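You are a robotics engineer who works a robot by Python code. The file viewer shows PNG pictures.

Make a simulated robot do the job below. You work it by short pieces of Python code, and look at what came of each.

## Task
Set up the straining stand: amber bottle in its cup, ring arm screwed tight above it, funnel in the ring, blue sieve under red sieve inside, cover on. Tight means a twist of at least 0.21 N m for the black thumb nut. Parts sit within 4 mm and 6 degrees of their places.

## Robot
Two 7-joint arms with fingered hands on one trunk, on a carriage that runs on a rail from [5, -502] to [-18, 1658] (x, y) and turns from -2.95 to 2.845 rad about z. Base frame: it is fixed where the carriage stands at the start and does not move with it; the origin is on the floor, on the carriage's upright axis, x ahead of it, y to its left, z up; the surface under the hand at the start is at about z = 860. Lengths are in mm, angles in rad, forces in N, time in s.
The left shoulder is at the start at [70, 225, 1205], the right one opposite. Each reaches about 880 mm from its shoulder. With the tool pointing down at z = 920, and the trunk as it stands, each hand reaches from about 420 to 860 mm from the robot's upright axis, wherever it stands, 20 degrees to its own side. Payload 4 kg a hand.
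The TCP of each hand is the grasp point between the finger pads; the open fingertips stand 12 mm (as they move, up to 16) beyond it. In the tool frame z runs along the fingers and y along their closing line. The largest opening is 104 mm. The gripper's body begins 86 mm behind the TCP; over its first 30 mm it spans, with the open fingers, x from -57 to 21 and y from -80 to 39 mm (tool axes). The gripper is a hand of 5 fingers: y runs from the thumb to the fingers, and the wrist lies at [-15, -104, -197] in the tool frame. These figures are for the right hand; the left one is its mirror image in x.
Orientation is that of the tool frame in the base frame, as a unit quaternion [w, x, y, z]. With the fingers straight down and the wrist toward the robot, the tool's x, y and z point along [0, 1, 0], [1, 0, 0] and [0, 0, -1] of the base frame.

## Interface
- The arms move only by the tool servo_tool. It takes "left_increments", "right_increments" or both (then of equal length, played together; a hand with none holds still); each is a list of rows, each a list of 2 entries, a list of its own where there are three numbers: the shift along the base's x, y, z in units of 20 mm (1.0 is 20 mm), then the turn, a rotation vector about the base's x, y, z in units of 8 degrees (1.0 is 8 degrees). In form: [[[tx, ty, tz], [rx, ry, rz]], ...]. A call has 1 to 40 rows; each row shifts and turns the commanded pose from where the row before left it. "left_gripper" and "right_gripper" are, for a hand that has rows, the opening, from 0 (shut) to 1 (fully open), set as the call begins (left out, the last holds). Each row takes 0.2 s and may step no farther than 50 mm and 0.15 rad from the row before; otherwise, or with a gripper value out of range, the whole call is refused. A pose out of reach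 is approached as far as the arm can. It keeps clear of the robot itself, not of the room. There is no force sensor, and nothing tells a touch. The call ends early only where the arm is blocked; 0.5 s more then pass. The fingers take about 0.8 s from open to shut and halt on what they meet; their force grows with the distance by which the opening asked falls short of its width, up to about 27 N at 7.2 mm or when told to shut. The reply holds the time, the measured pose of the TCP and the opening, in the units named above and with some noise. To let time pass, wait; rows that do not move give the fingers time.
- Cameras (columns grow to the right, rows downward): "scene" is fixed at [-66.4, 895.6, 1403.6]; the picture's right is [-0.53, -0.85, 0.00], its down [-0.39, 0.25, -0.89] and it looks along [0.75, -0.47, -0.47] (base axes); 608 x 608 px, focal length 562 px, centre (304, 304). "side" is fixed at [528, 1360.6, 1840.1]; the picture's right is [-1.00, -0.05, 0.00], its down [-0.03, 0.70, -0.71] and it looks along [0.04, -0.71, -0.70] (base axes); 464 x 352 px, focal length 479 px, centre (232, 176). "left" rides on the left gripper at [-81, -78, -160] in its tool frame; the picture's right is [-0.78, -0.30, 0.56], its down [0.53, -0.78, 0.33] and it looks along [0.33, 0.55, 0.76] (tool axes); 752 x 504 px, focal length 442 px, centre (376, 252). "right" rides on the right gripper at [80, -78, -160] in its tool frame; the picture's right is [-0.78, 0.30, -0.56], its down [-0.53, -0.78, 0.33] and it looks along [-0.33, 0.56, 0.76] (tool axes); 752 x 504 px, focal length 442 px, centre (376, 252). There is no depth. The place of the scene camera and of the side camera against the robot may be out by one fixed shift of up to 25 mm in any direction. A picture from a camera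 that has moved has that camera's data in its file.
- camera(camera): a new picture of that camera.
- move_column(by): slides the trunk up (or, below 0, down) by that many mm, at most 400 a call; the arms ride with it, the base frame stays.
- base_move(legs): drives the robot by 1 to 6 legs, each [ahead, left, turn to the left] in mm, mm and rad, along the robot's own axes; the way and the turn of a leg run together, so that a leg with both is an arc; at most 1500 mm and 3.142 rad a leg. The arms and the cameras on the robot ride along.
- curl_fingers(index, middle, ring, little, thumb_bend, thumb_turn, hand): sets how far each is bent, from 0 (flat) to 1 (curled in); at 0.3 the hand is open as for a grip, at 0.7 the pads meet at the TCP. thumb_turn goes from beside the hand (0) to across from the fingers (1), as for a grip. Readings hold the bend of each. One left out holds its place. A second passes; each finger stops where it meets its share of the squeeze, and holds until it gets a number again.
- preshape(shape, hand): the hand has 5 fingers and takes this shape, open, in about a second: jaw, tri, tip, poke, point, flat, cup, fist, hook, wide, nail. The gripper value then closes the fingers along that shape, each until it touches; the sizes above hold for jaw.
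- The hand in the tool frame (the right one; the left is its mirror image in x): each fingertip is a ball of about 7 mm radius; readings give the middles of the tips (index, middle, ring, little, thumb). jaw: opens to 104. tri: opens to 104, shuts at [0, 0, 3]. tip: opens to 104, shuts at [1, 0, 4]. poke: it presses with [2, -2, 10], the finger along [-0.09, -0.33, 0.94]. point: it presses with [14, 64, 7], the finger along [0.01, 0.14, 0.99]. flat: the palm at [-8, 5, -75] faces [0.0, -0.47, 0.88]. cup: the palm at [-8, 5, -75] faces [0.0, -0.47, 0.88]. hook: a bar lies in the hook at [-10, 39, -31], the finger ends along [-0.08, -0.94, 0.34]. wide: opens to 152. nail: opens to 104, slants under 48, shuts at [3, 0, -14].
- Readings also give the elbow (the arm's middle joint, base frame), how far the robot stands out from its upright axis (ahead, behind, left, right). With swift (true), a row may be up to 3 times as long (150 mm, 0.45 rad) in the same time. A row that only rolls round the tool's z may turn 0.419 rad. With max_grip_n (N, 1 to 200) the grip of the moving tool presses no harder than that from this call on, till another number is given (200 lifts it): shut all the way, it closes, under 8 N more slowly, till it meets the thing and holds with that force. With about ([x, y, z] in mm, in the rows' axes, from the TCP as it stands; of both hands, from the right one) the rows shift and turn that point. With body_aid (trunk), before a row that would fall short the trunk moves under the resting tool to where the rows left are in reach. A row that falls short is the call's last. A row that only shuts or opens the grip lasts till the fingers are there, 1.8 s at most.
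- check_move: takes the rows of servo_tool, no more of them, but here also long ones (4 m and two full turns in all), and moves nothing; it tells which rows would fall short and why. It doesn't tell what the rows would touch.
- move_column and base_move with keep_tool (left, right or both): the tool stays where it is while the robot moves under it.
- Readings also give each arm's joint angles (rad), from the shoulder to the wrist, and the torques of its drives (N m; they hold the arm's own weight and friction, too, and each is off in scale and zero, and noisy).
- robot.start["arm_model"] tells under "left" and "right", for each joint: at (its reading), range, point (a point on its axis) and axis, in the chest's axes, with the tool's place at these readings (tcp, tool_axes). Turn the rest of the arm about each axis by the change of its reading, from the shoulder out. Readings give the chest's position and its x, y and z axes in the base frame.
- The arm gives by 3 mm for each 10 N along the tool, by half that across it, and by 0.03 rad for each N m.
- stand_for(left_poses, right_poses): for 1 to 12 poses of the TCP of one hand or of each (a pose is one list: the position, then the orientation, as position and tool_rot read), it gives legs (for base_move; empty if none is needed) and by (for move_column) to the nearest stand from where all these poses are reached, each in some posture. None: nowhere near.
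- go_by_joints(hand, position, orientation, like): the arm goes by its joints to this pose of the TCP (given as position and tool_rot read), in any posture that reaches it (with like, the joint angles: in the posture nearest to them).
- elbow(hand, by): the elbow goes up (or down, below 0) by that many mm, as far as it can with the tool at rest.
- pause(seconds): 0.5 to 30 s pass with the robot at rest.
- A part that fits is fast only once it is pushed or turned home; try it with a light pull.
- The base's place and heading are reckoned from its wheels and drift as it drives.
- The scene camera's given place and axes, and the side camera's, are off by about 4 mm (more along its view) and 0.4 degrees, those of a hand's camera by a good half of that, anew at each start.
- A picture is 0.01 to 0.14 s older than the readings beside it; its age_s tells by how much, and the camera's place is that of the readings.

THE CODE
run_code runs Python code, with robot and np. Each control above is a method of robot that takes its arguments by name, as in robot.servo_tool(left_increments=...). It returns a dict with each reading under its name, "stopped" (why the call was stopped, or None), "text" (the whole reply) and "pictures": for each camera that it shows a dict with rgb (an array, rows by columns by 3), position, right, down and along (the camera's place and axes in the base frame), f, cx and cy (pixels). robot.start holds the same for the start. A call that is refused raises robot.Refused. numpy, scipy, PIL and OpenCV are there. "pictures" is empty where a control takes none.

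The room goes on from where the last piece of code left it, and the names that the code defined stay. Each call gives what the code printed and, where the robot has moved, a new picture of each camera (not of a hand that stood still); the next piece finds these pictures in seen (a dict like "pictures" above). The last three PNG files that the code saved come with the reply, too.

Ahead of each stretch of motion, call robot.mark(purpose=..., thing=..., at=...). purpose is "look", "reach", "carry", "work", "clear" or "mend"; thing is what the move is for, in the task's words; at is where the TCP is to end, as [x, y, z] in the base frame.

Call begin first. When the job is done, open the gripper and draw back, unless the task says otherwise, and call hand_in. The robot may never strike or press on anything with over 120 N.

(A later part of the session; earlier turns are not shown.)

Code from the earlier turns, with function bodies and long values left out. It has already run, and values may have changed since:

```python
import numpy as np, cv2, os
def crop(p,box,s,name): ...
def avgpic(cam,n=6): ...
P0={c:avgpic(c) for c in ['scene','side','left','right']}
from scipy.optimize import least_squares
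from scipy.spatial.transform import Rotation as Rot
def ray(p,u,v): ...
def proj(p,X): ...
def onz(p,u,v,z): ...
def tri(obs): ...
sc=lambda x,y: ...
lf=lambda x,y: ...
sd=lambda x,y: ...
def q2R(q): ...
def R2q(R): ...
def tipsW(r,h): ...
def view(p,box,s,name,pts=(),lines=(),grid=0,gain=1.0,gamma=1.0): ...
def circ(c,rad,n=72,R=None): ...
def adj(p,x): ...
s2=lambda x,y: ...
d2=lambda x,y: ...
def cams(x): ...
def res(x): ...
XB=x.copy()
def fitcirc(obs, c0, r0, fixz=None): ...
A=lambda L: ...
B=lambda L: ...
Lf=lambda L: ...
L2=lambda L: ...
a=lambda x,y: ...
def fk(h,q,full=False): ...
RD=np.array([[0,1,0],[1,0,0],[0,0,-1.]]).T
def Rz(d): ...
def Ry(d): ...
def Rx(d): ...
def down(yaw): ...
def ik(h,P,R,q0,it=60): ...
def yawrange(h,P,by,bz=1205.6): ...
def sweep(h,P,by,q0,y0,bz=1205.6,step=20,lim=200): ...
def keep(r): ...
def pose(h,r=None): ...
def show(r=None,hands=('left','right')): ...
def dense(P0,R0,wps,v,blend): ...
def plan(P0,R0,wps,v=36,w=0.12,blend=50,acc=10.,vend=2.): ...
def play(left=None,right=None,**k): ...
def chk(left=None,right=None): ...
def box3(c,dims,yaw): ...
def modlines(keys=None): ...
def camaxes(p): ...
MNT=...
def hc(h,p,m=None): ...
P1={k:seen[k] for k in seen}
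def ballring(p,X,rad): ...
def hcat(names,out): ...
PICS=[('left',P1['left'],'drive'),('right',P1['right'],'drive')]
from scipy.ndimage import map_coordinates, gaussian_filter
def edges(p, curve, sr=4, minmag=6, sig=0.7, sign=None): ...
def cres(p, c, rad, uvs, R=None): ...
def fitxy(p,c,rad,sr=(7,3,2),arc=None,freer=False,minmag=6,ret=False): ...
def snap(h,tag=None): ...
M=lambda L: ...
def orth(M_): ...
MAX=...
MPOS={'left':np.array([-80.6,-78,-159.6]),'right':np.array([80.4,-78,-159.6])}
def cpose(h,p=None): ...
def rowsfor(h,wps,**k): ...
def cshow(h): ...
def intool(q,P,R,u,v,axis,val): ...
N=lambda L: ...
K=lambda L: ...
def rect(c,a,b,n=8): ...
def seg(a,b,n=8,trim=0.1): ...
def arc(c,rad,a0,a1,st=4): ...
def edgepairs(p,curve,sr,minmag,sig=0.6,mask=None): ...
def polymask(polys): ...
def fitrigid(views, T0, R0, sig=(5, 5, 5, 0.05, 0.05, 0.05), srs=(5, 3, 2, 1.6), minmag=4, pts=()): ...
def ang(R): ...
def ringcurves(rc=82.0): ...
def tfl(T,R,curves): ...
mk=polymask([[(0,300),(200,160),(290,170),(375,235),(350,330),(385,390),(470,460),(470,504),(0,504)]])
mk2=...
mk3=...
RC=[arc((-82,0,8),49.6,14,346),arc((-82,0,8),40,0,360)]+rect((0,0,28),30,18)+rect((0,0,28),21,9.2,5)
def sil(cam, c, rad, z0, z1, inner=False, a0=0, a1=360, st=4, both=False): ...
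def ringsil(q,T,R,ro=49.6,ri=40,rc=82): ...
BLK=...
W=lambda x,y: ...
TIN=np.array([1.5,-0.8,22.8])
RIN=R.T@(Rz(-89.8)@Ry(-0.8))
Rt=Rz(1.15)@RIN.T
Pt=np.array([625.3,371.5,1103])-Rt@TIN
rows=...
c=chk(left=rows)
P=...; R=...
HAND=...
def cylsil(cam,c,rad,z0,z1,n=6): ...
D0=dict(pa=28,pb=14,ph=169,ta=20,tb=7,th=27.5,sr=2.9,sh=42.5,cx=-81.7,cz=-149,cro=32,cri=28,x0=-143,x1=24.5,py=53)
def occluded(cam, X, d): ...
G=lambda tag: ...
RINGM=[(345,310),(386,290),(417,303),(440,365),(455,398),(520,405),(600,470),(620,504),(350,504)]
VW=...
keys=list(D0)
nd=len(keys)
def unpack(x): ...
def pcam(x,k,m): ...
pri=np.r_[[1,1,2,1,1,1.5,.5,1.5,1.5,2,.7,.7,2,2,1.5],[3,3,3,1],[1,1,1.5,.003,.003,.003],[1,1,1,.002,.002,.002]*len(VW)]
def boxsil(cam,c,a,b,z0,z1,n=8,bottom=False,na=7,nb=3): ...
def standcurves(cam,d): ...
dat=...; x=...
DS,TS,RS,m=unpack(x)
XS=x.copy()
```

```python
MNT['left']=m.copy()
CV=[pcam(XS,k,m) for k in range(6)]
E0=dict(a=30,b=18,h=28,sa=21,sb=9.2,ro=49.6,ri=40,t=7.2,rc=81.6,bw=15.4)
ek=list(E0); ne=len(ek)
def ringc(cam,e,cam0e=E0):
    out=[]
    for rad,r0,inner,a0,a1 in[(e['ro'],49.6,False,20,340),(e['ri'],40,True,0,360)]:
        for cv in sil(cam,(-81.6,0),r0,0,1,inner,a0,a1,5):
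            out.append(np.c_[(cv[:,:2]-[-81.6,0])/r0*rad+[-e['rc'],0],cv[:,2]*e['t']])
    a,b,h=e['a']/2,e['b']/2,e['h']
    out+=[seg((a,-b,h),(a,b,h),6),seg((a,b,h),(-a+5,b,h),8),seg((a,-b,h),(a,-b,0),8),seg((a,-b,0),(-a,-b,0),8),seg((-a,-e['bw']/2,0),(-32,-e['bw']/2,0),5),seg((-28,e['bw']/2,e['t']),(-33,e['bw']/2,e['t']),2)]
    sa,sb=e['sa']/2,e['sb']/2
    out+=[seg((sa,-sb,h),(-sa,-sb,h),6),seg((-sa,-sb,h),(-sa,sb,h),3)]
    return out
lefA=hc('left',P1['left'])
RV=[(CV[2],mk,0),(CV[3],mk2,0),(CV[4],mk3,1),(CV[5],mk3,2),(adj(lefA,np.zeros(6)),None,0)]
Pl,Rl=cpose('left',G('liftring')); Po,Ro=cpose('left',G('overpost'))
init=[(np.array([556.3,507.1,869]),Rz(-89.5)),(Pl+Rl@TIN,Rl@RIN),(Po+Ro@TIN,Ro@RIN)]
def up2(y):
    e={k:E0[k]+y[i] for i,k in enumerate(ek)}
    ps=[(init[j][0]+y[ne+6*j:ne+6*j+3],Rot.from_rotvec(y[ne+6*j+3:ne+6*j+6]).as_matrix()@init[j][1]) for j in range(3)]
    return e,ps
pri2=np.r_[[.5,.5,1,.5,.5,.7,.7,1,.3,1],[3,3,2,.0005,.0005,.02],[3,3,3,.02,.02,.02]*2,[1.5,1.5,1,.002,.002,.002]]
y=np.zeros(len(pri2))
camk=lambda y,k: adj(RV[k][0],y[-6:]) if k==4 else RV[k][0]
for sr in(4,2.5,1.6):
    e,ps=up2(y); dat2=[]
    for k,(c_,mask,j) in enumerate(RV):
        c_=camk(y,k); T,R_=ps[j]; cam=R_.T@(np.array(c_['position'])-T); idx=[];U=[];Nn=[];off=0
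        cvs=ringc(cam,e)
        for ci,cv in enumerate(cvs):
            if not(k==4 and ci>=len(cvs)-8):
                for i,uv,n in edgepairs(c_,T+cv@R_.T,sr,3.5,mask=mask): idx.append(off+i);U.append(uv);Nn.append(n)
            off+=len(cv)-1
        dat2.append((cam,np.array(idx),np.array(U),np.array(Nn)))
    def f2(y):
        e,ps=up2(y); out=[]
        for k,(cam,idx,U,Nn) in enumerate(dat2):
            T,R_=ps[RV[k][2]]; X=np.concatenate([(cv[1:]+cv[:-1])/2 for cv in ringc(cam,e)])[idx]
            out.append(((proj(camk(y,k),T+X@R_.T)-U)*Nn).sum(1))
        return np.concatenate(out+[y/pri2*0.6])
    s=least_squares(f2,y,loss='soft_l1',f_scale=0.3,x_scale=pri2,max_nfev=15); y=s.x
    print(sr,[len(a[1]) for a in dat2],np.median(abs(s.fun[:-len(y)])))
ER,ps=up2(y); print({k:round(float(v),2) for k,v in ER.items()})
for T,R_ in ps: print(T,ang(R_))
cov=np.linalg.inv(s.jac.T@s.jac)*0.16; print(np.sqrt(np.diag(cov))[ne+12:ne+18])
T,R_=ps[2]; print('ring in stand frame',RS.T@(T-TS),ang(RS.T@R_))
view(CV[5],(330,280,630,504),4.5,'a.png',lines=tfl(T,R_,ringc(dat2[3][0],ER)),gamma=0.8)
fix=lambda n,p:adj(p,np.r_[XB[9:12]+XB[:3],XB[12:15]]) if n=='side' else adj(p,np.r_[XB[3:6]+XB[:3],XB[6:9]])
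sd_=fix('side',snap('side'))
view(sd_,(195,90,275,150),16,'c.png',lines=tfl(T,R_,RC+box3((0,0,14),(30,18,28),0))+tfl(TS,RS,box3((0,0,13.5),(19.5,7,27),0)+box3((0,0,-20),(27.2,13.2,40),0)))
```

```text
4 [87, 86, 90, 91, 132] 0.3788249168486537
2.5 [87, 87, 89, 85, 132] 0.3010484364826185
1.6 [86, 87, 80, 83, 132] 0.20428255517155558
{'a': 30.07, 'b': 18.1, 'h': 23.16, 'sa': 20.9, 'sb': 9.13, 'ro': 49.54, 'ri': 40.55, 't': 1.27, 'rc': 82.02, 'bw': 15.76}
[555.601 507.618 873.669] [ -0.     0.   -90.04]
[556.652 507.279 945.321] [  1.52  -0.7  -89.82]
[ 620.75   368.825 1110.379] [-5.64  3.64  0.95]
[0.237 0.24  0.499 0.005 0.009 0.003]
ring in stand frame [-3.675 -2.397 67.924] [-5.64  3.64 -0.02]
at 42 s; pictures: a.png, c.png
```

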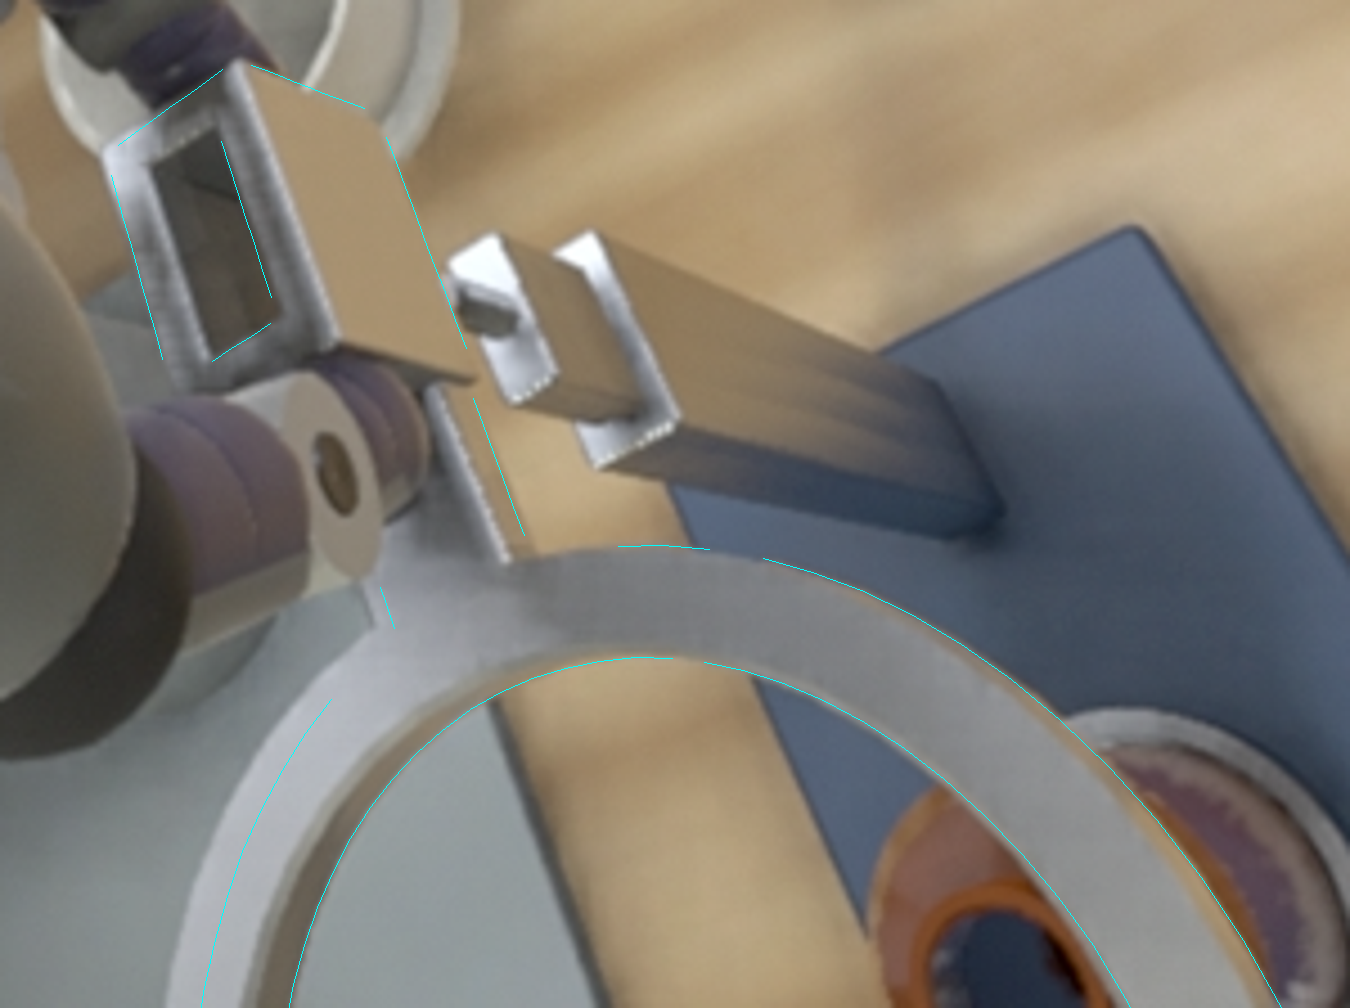

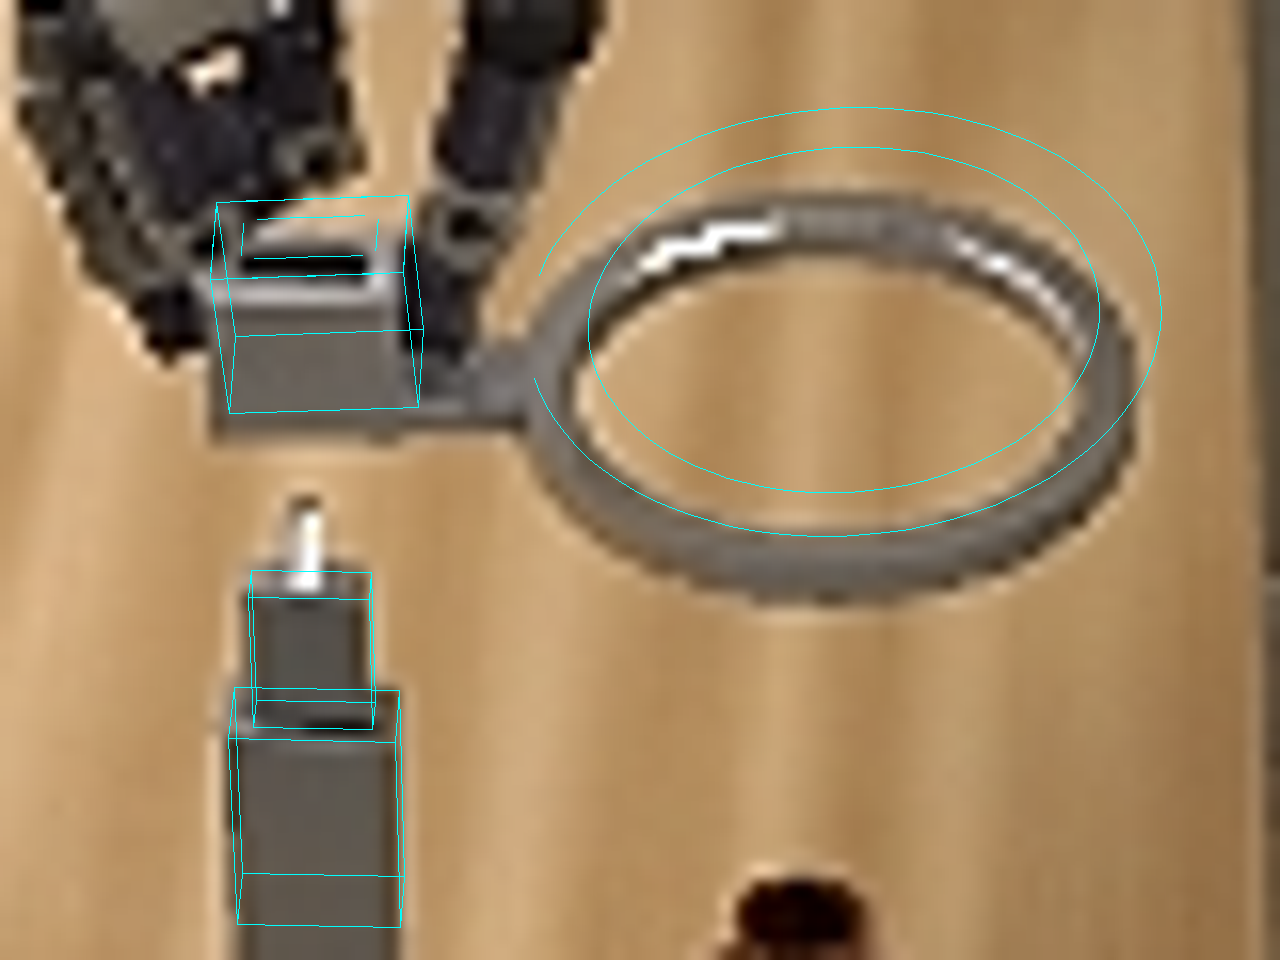

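```python
RTOP=[arc((-82,0,7.5),49.4,20,340,5),arc((-82,0,7.5),40.4,0,360,5)]
BT=lambda h:rect((0,0,h),30,18,6)+rect((0,0,h),21,9.2,4)
Tq,Rq,info=fitrigid([(CV[2],BT(27.5),mk),(CV[3],BT(27.5),mk2),(hc('left',P0['left']),BT(27.5),None)],(556,507.5,869),Rz(-89.8),sig=(3,3,3,.0005,.0005,.02),srs=(3,2,1.5)); print('block on tray',Tq,ang(Rq),info)
Tq2,Rq2,info=fitrigid([(CV[2],RTOP,mk),(CV[3],RTOP,mk2),(lefA,RTOP,None)],(556,507.5,869),Rz(-89.8),sig=(3,3,3,.0005,.0005,.02),srs=(3,2,1.5)); print('ring on tray',Tq2,ang(Rq2),info)
# side camera registered on the stand
cam=RS.T@(np.array(sd_['position'])-TS)
sc_=boxsil(cam,(0,0),DS['pa'],DS['pb'],-100,0,12)[:2]+boxsil(cam,(0,0),DS['ta'],DS['tb'],8,DS['th'],4)[:2]
Tsd,_,info=fitrigid([(sd_,sc_,None)],TS,RS,sig=(3,.01,.01,1e-4,1e-4,1e-4),srs=(2,1.5)); print('post by side',Tsd-TS,info)
sd2=adj(sd_,np.r_[TS-Tsd,0,0,0])
q5=CV[5]
W=lambda x,y:np.array([330+x/4.5,280+y/4.5])
pts=[(q5,(15,-9,27.5),W(238,60)),(q5,(15,9,27.5),W(100,146)),(q5,(-15,-9,27.5),W(338,345)),(q5,(15,-9,0),W(380,124)),(q5,(-15,-9,0),W(475,383)),(q5,(-33.2,-7.8,7.5),W(510,563)),(q5,(-33.2,7.8,7.5),W(375,627)),
 (q5,(10.5,4.6,27.5),W(150,164)),(q5,(10.5,-4.6,27.5),W(219,125)),(q5,(-10.5,-4.6,27.5),W(283,315)),(q5,(-10.5,4.6,27.5),W(211,359))]
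def ringsil(q,T,R,ro=49.4,ri=40.4,rc=82,t=7.5):
    cam=R.T@(np.array(q['position'])-T)
    return sil(cam,(-rc,0),ro,0,t,False,16,344)+sil(cam,(-rc,0),ri,0,t,True)
BLK=[seg((15,-9,27.5),(15,9,27.5)),seg((15,9,27.5),(-10,9,27.5)),seg((15,-9,27.5),(15,-9,0)),seg((15,-9,0),(-15,-9,0)),seg((-15,-9,0),(-15,-9,27.5))]
T0_,R0_=init[2]
Ta,Ra,info=fitrigid([],T0_,R0_,srs=(1,),pts=pts,sig=(3,3,3,.03,.03,.03)); print('pts',RS.T@(Ta-TS),ang(RS.T@Ra),info)
Tb,Rb,info=fitrigid([(q5,ringsil(q5,Ta,Ra)+BLK,mk3)],Ta,Ra,srs=(2,1.5),pts=pts,minmag=3); print('hand',RS.T@(Tb-TS),ang(RS.T@Rb),info)
Tc,Rc,info=fitrigid([(q5,ringsil(q5,Ta,Ra)+BLK,mk3),(sd2,ringsil(sd2,Ta,Ra)+[seg((15,9,0),(-15,9,0)),seg((15,9,0),(15,9,10),3)],None)],Ta,Ra,srs=(2,1.5),pts=pts,minmag=3); print('both',RS.T@(Tc-TS),ang(RS.T@Rc),info)
view(q5,(330,280,630,504),4.5,'a.png',lines=tfl(Tc,Rc,ringsil(q5,Ta,Ra)+BLK+BT(27.5)),gamma=0.8)
view(sd2,(195,90,275,150),16,'c.png',lines=tfl(Tc,Rc,ringsil(sd2,Ta,Ra)+box3((0,0,13.75),(30,18,27.5),0))+tfl(TS,RS,box3((0,0,13.5),(19.5,7,27),0)+box3((0,0,-20),(27.2,13.2,40),0)))
```

```text
block on tray [555.48  507.746 869.496] [ -0.     0.   -89.43] {'n': 120, 'med': np.float64(0.27), 'sd': array([0.111, 0.093, 0.211, 0.001, 0.001, 0.007])}
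ring on tray [555.707 507.66  867.861] [  0.01  -0.   -89.75] {'n': 224, 'med': np.float64(0.12), 'sd': array([1.446, 0.061, 0.172, 0.001, 0.001, 0.018])}
post by side [0.9 0.  0. ] {'n': 32, 'med': np.float64(0.1), 'sd': array([0.252, 0.01 , 0.01 , 0.   , 0.   , 0.   ])}
pts [-1.728  0.323 61.784] [-0.25  0.85 -0.48] {'n': 22, 'med': np.float64(0.75), 'sd': array([0.283, 0.361, 0.528, 0.009, 0.008, 0.01 ])}
hand [-2.098 -0.103 62.092] [-0.83  1.17 -0.16] {'n': 123, 'med': np.float64(0.16), 'sd': array([0.09 , 0.114, 0.21 , 0.003, 0.005, 0.002])}
both [-2.084 -0.009 62.243] [-0.3   0.89 -0.16] {'n': 303, 'med': np.float64(0.17), 'sd': array([0.047, 0.095, 0.175, 0.003, 0.003, 0.001])}
at 42 s; pictures: a.png, c.png
```

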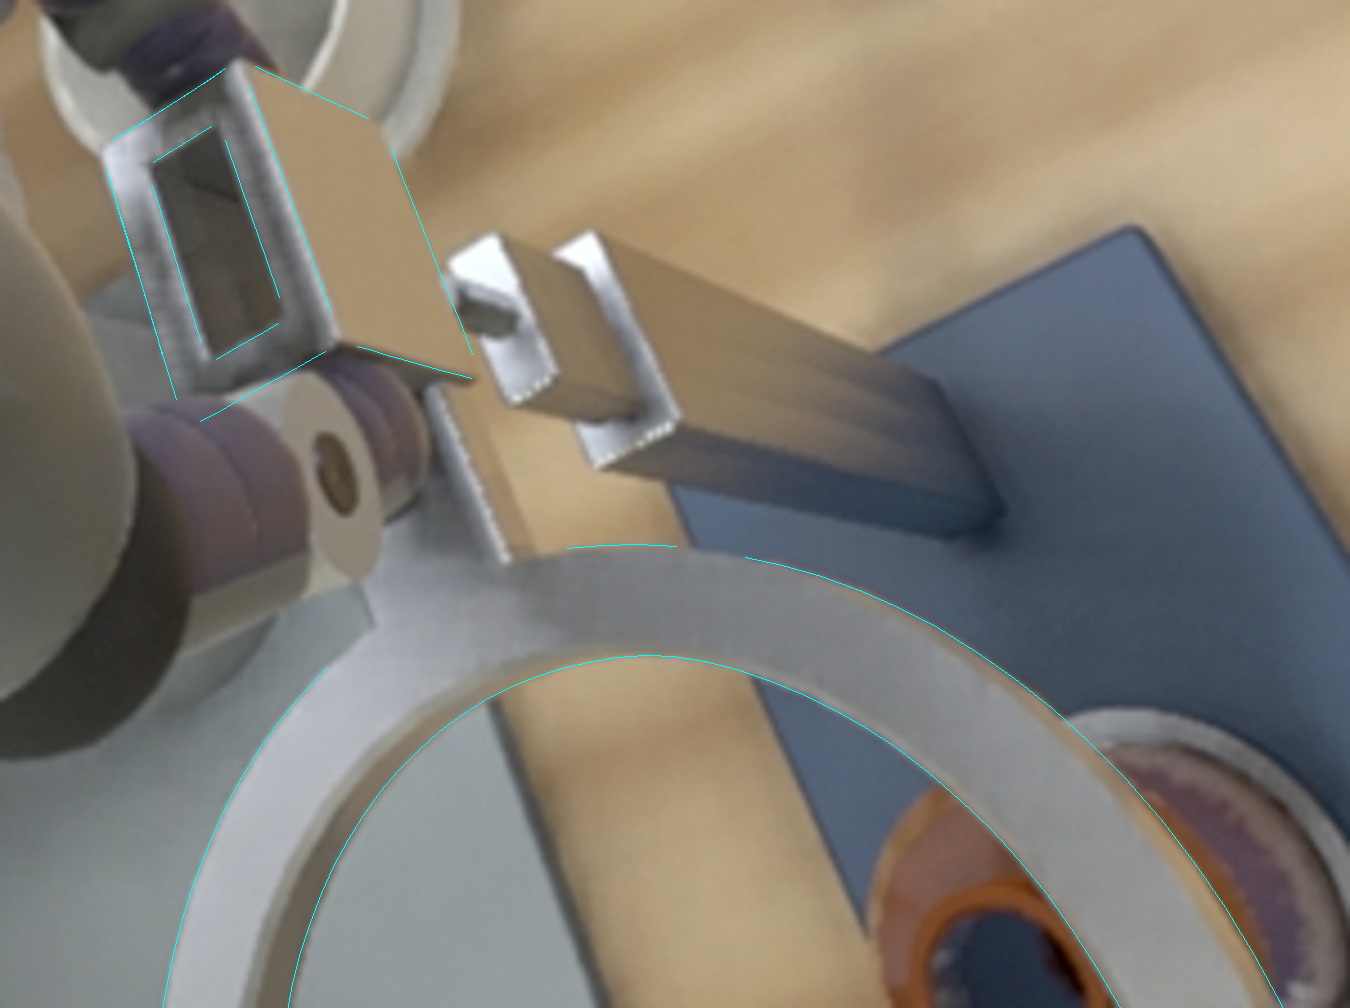

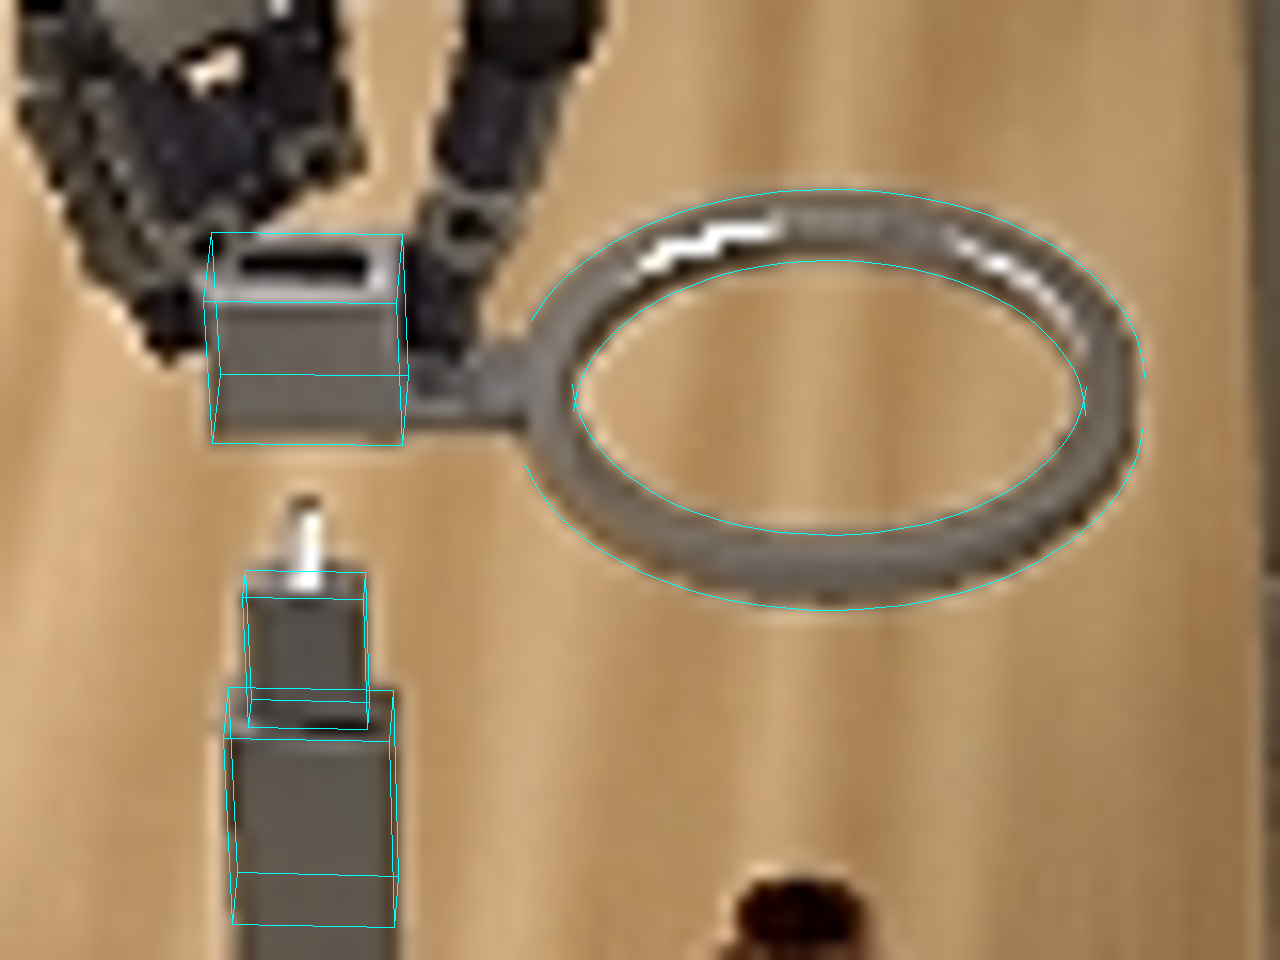

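```python
def moveobj(h,Tobj,Robj,cam,targets,**k):
    # rows that take the held thing from (Tobj,Robj) through targets; cam is the registered hand camera
    Rh=orth(camaxes(cam))@MAX[h].T; Ph=np.array(cam['position'])-Rh@MPOS[h]
    tin=Rh.T@(Tobj-Ph); rin=Rh.T@Robj; wps=[]
    for t in targets:
        w_=dict(t); Rt=t['R']@rin.T; w_['R']=Rt; w_['p']=np.array(t['p'])-Rt@tin; wps.append(w_)
    return plan(Ph,Rh,wps,**k),wps[-1]['p']
Tobj=TS+RS@[-1.95,0.05,62.1]; Robj=RS@Rot.from_euler('xyz',[-0.35,0.95,-0.16],degrees=True).as_matrix()
rows,end=moveobj('left',Tobj,Robj,q5,[dict(p=TS+[0,0,50],R=RS,b=4,v=6),dict(p=TS+[0,0,30],R=RS,v=6)],acc=3)
robot.mark(purpose='carry',thing='ring arm',at=(end+[0,0,-30]).tolist())
r=play(left=rows); show(r,['left']); cshow('left')
def regstand(h,p,mask,T=None,R=None,skip=None,sig=(2,2,2,.004,.004,.004),srs=(5,3,1.6)):
    # corrects the camera so that the stand falls on its model
    q=hc(h,p); cam=RS.T@(np.array(q['position'])-TS); cvs=[]
    for cv in standcurves(cam,DS):
        for i in range(len(cv)-1):
            mid=(cv[i]+cv[i+1])/2
            if not occluded(cam,mid,DS) and not(skip and skip(mid)): cvs.append(cv[i:i+2])
    c0=np.array(q['position']); 
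    cvs2=[TS+cv@RS.T-c0 for cv in cvs]
    T_,R_,info=fitrigid([(q,cvs2,mask)],c0,np.eye(3),sig=sig,srs=srs)
    q2=dict(q); q2['position']=c0-R_.T@(T_-c0)
    for k in('right','down','along'): q2[k]=R_.T@np.array(q[k])
    return q2,info,cvs
p=snap('left','ontenon')
q6,info,cvs=regstand('left',p,polymask([HAND,RINGM]),skip=lambda X:X[2]>5); print(info,q6['position']-np.array(p['position']))
def carry_over(qa,qb,T,R):
    Aa,Ab=orth(camaxes(qa)),orth(camaxes(qb)); return np.array(qb['position'])+Ab@Aa.T@(T-np.array(qa['position'])),Ab@Aa.T@R
T6,R6=carry_over(q5,q6,Tobj,Robj); print('if unchanged in hand',RS.T@(T6-TS),ang(RS.T@R6))
sd3=adj(fix('side',snap('side')),np.r_[TS-Tsd,0,0,0])
Tc,Rc,info=fitrigid([(q6,ringsil(q6,T6,R6,t=6.5)+BLK,mk3),(sd3,ringsil(sd3,T6,R6,t=6.5),None)],T6,R6,srs=(2,1.5),minmag=3); print('both',RS.T@(Tc-TS),ang(RS.T@Rc),info)
view(q6,(330,270,650,504),4.3,'a.png',lines=tfl(T6,R6,BLK+BT(27.5))+tfl(TS,RS,cvs+box3((0,0,13.5),(19.5,7,27),0)),gamma=0.8)
view(sd3,(195,100,275,160),16,'c.png',lines=tfl(Tc,Rc,box3((0,0,13.75),(30,18,27.5),0)))
```

```text
t 43.8 stopped None
left [ 625.8  371.8 1094.1] yaw 1.95 zaxis [-0.004  0.007 -1.   ] w 21.5 tip q [1.944, 0.168, -1.827, 1.414, 1.34, -1.262, 1.339] tau [18.76, 1.96, 6.43, -2.8, -0.9, 0.35, 0.05]
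left cam-derived [ 627.78  373.1  1093.72] yaw 1.92 z [-0.004  0.006 -1.   ]
{'n': 84, 'med': np.float64(0.04), 'sd': array([0.557, 0.608, 0.585, 0.002, 0.001, 0.002])} [-2.718 -0.634  0.438]
if unchanged in hand [-0.156  1.23  28.927] [-0.25  0.19  0.34]
both [-0.527  1.207 29.305] [0.03 0.97 0.47] {'n': 271, 'med': np.float64(0.25), 'sd': array([0.053, 0.11 , 0.214, 0.003, 0.003, 0.001])}
at 44 s; pictures: scene, left, side, a.png, c.png
```

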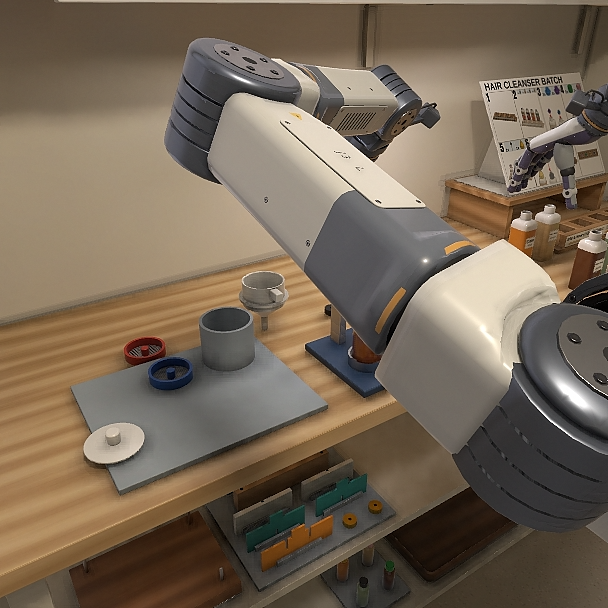

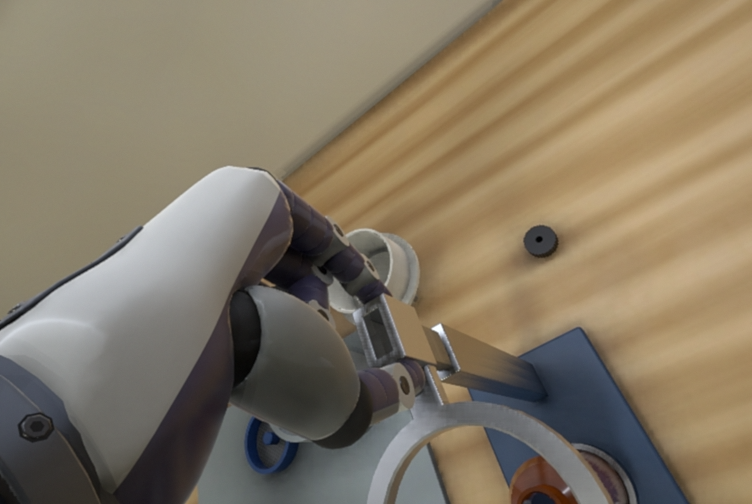

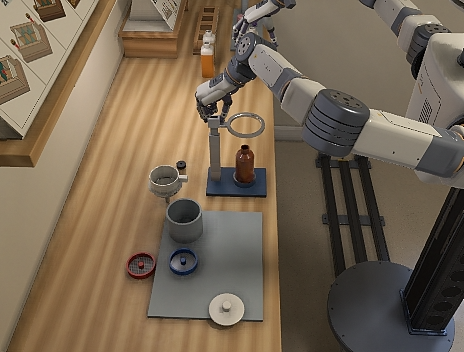

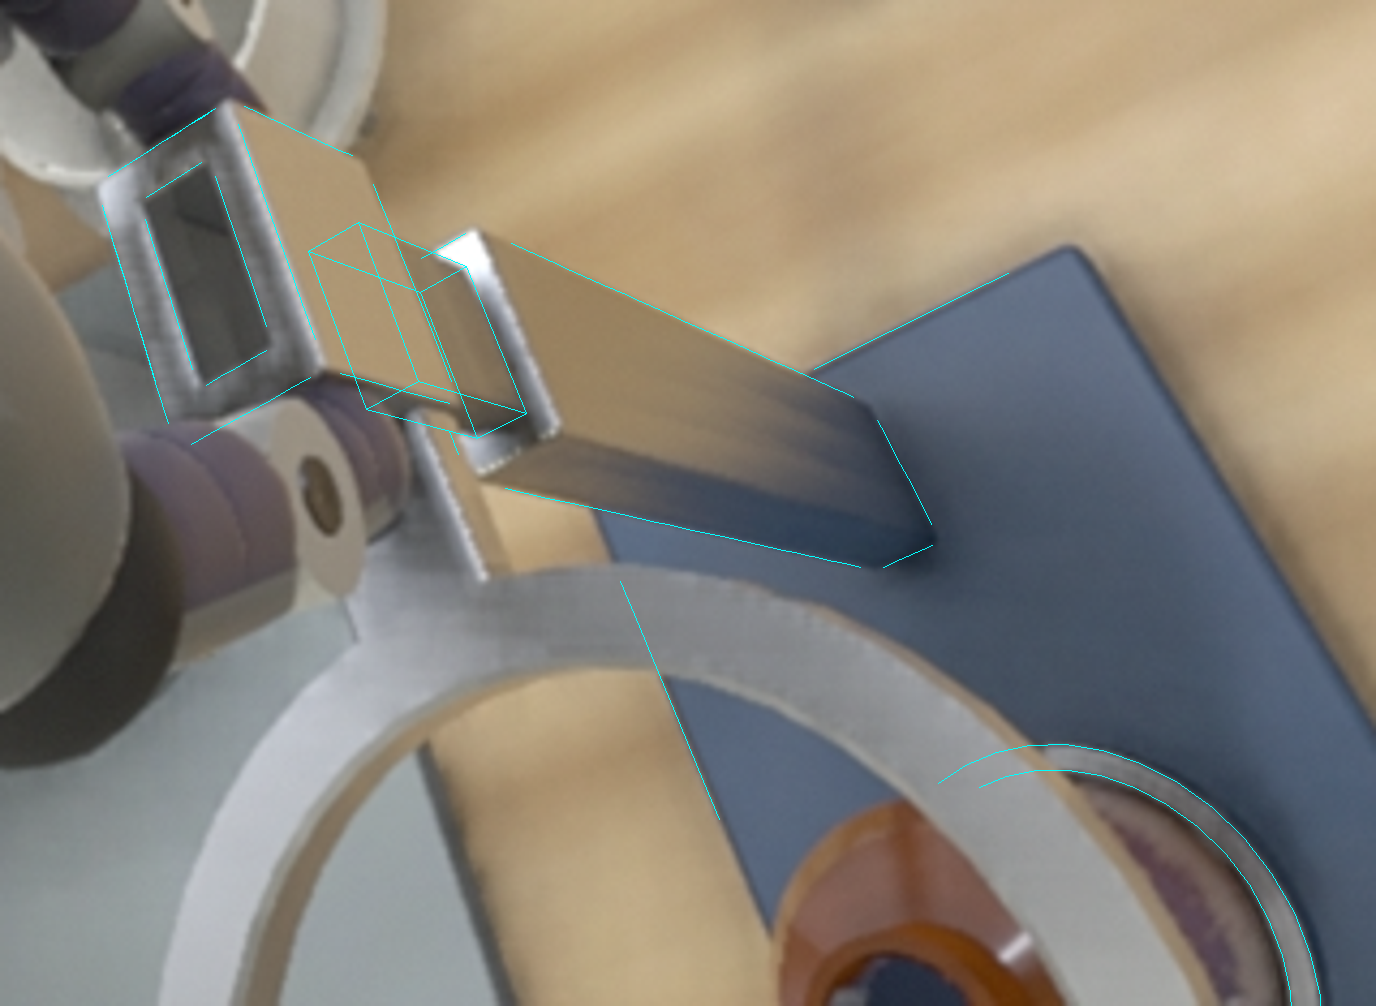

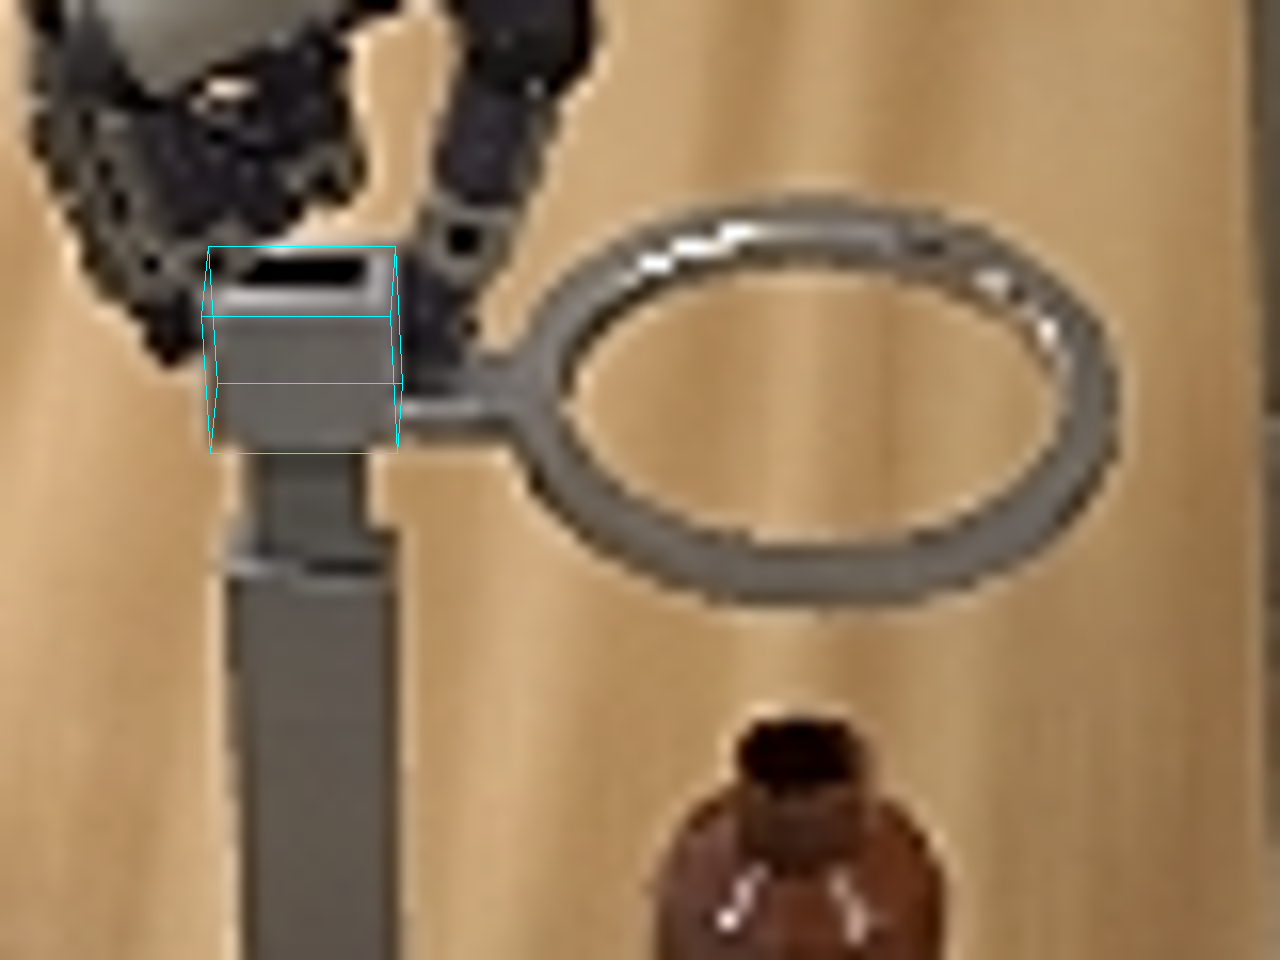

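```python
def step(dp,dr=(0,0,0)): return [(np.array(dp,float)/20).tolist(),(np.array(dr,float)/8).tolist()]
r=play(left=[step((0.3,-1.0,0),(0,-0.3,-0.2)),step((0,0,-0.7)),step((0,0,-1.5)),step((0,0,-2)),step((0,0,-2))]); show(r,['left'])
def ringcheck(name='a.png'):
    p=snap('left'); q6,info,cvs=regstand('left',p,polymask([HAND,RINGM]),skip=lambda X:X[2]>-3 and abs(X[0])<20)
    T6,R6=carry_over(q5,q6,Tobj,Robj); print('if unchanged in hand',RS.T@(T6-TS),ang(RS.T@R6),info)
    sd3=adj(fix('side',snap('side')),np.r_[TS-Tsd,0,0,0])
    Tc,Rc,info=fitrigid([(q6,ringsil(q6,T6,R6,t=7)+BLK,mk3),(sd3,ringsil(sd3,T6,R6,t=7),None)],T6,R6,srs=(3,2,1.5),minmag=3); print('both',RS.T@(Tc-TS),ang(RS.T@Rc),info)
    view(q6,(330,270,650,504),4.3,name,lines=tfl(T6,R6,BLK+BT(27.5)),gamma=0.8)
    return q6,Tc,Rc
_=ringcheck()
```

```text
t 45.2 stopped None
left [ 626.8  370.8 1090. ] yaw 1.46 zaxis [ 0.001  0.001 -1.   ] w 21.5 tip q [1.95, 0.168, -1.85, 1.426, 1.337, -1.234, 1.353] tau [18.09, 1.82, 6.26, -2.74, -0.99, 0.39, 0.08]
if unchanged in hand [ 0.315 -0.474 24.462] [-0.45 -0.27 -0.11] {'n': 75, 'med': np.float64(0.07), 'sd': array([0.768, 0.734, 1.164, 0.002, 0.002, 0.002])}
both [-0.107 -0.529 24.877] [-0.03  0.12 -0.13] {'n': 269, 'med': np.float64(0.13), 'sd': array([0.055, 0.114, 0.225, 0.003, 0.003, 0.001])}
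at 45 s; pictures: scene, left, side, a.png
```

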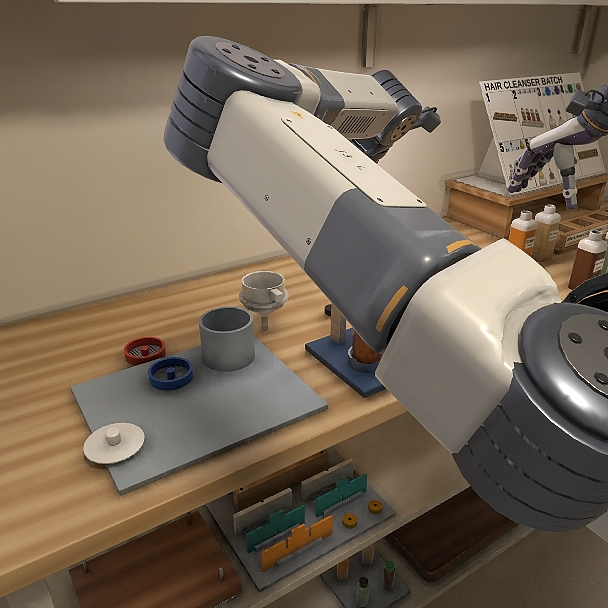

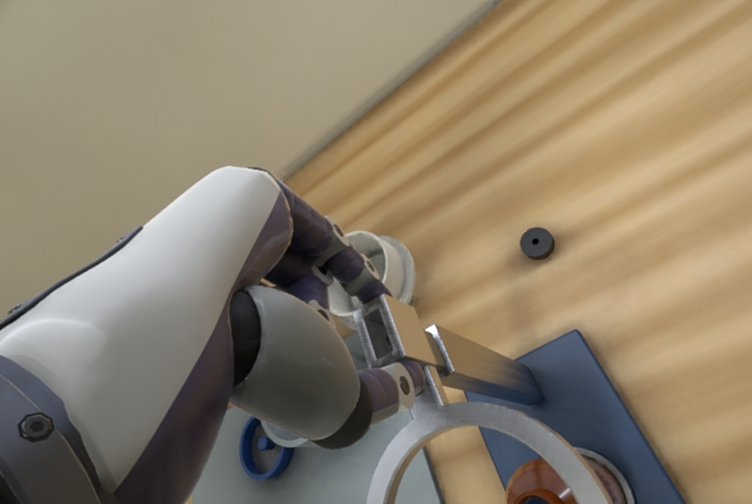

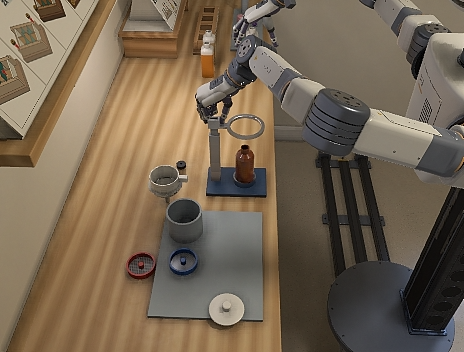

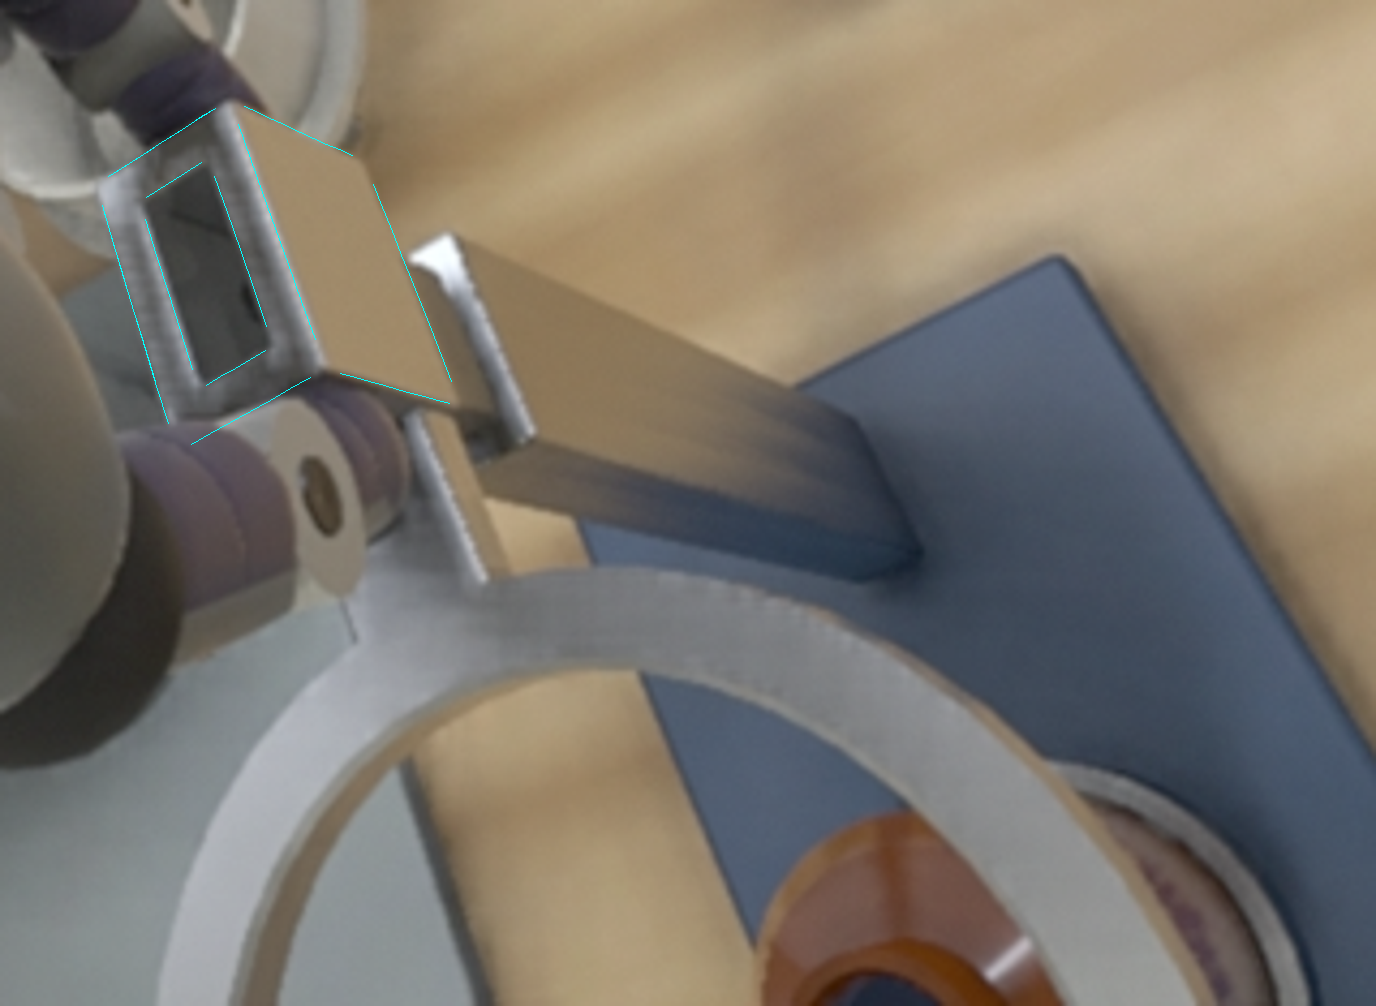

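```python
r=play(left=[step((0,0.2,-2)),step((0,0.1,-3.5)),step((0,0,-4.5)),step((0,0,-4.5)),step((0,0,-4.5)),step((0,0,-3.5)),step((0,0,-2)),step((0,0,-0.8))]); show(r,['left'])
_=ringcheck()
```

```text
t 47.1 stopped None
left [ 626.8  372.1 1066. ] yaw 1.46 zaxis [ 0.001 -0.001 -1.   ] w 21.3 tip q [1.909, 0.169, -1.868, 1.44, 1.292, -1.211, 1.386] tau [16.52, 1.99, 5.01, -2.3, -0.67, -0.07, -0.08]
if unchanged in hand [ 0.596  0.231 -0.118] [-0.6  -0.24 -0.14] {'n': 69, 'med': np.float64(0.02), 'sd': array([0.782, 0.671, 1.11 , 0.002, 0.002, 0.002])}
both [ 0.013 -0.069  0.688] [-0.23  0.64 -0.75] {'n': 269, 'med': np.float64(0.14), 'sd': array([0.055, 0.112, 0.238, 0.003, 0.004, 0.001])}
at 47 s; pictures: scene, left, side, a.png
```

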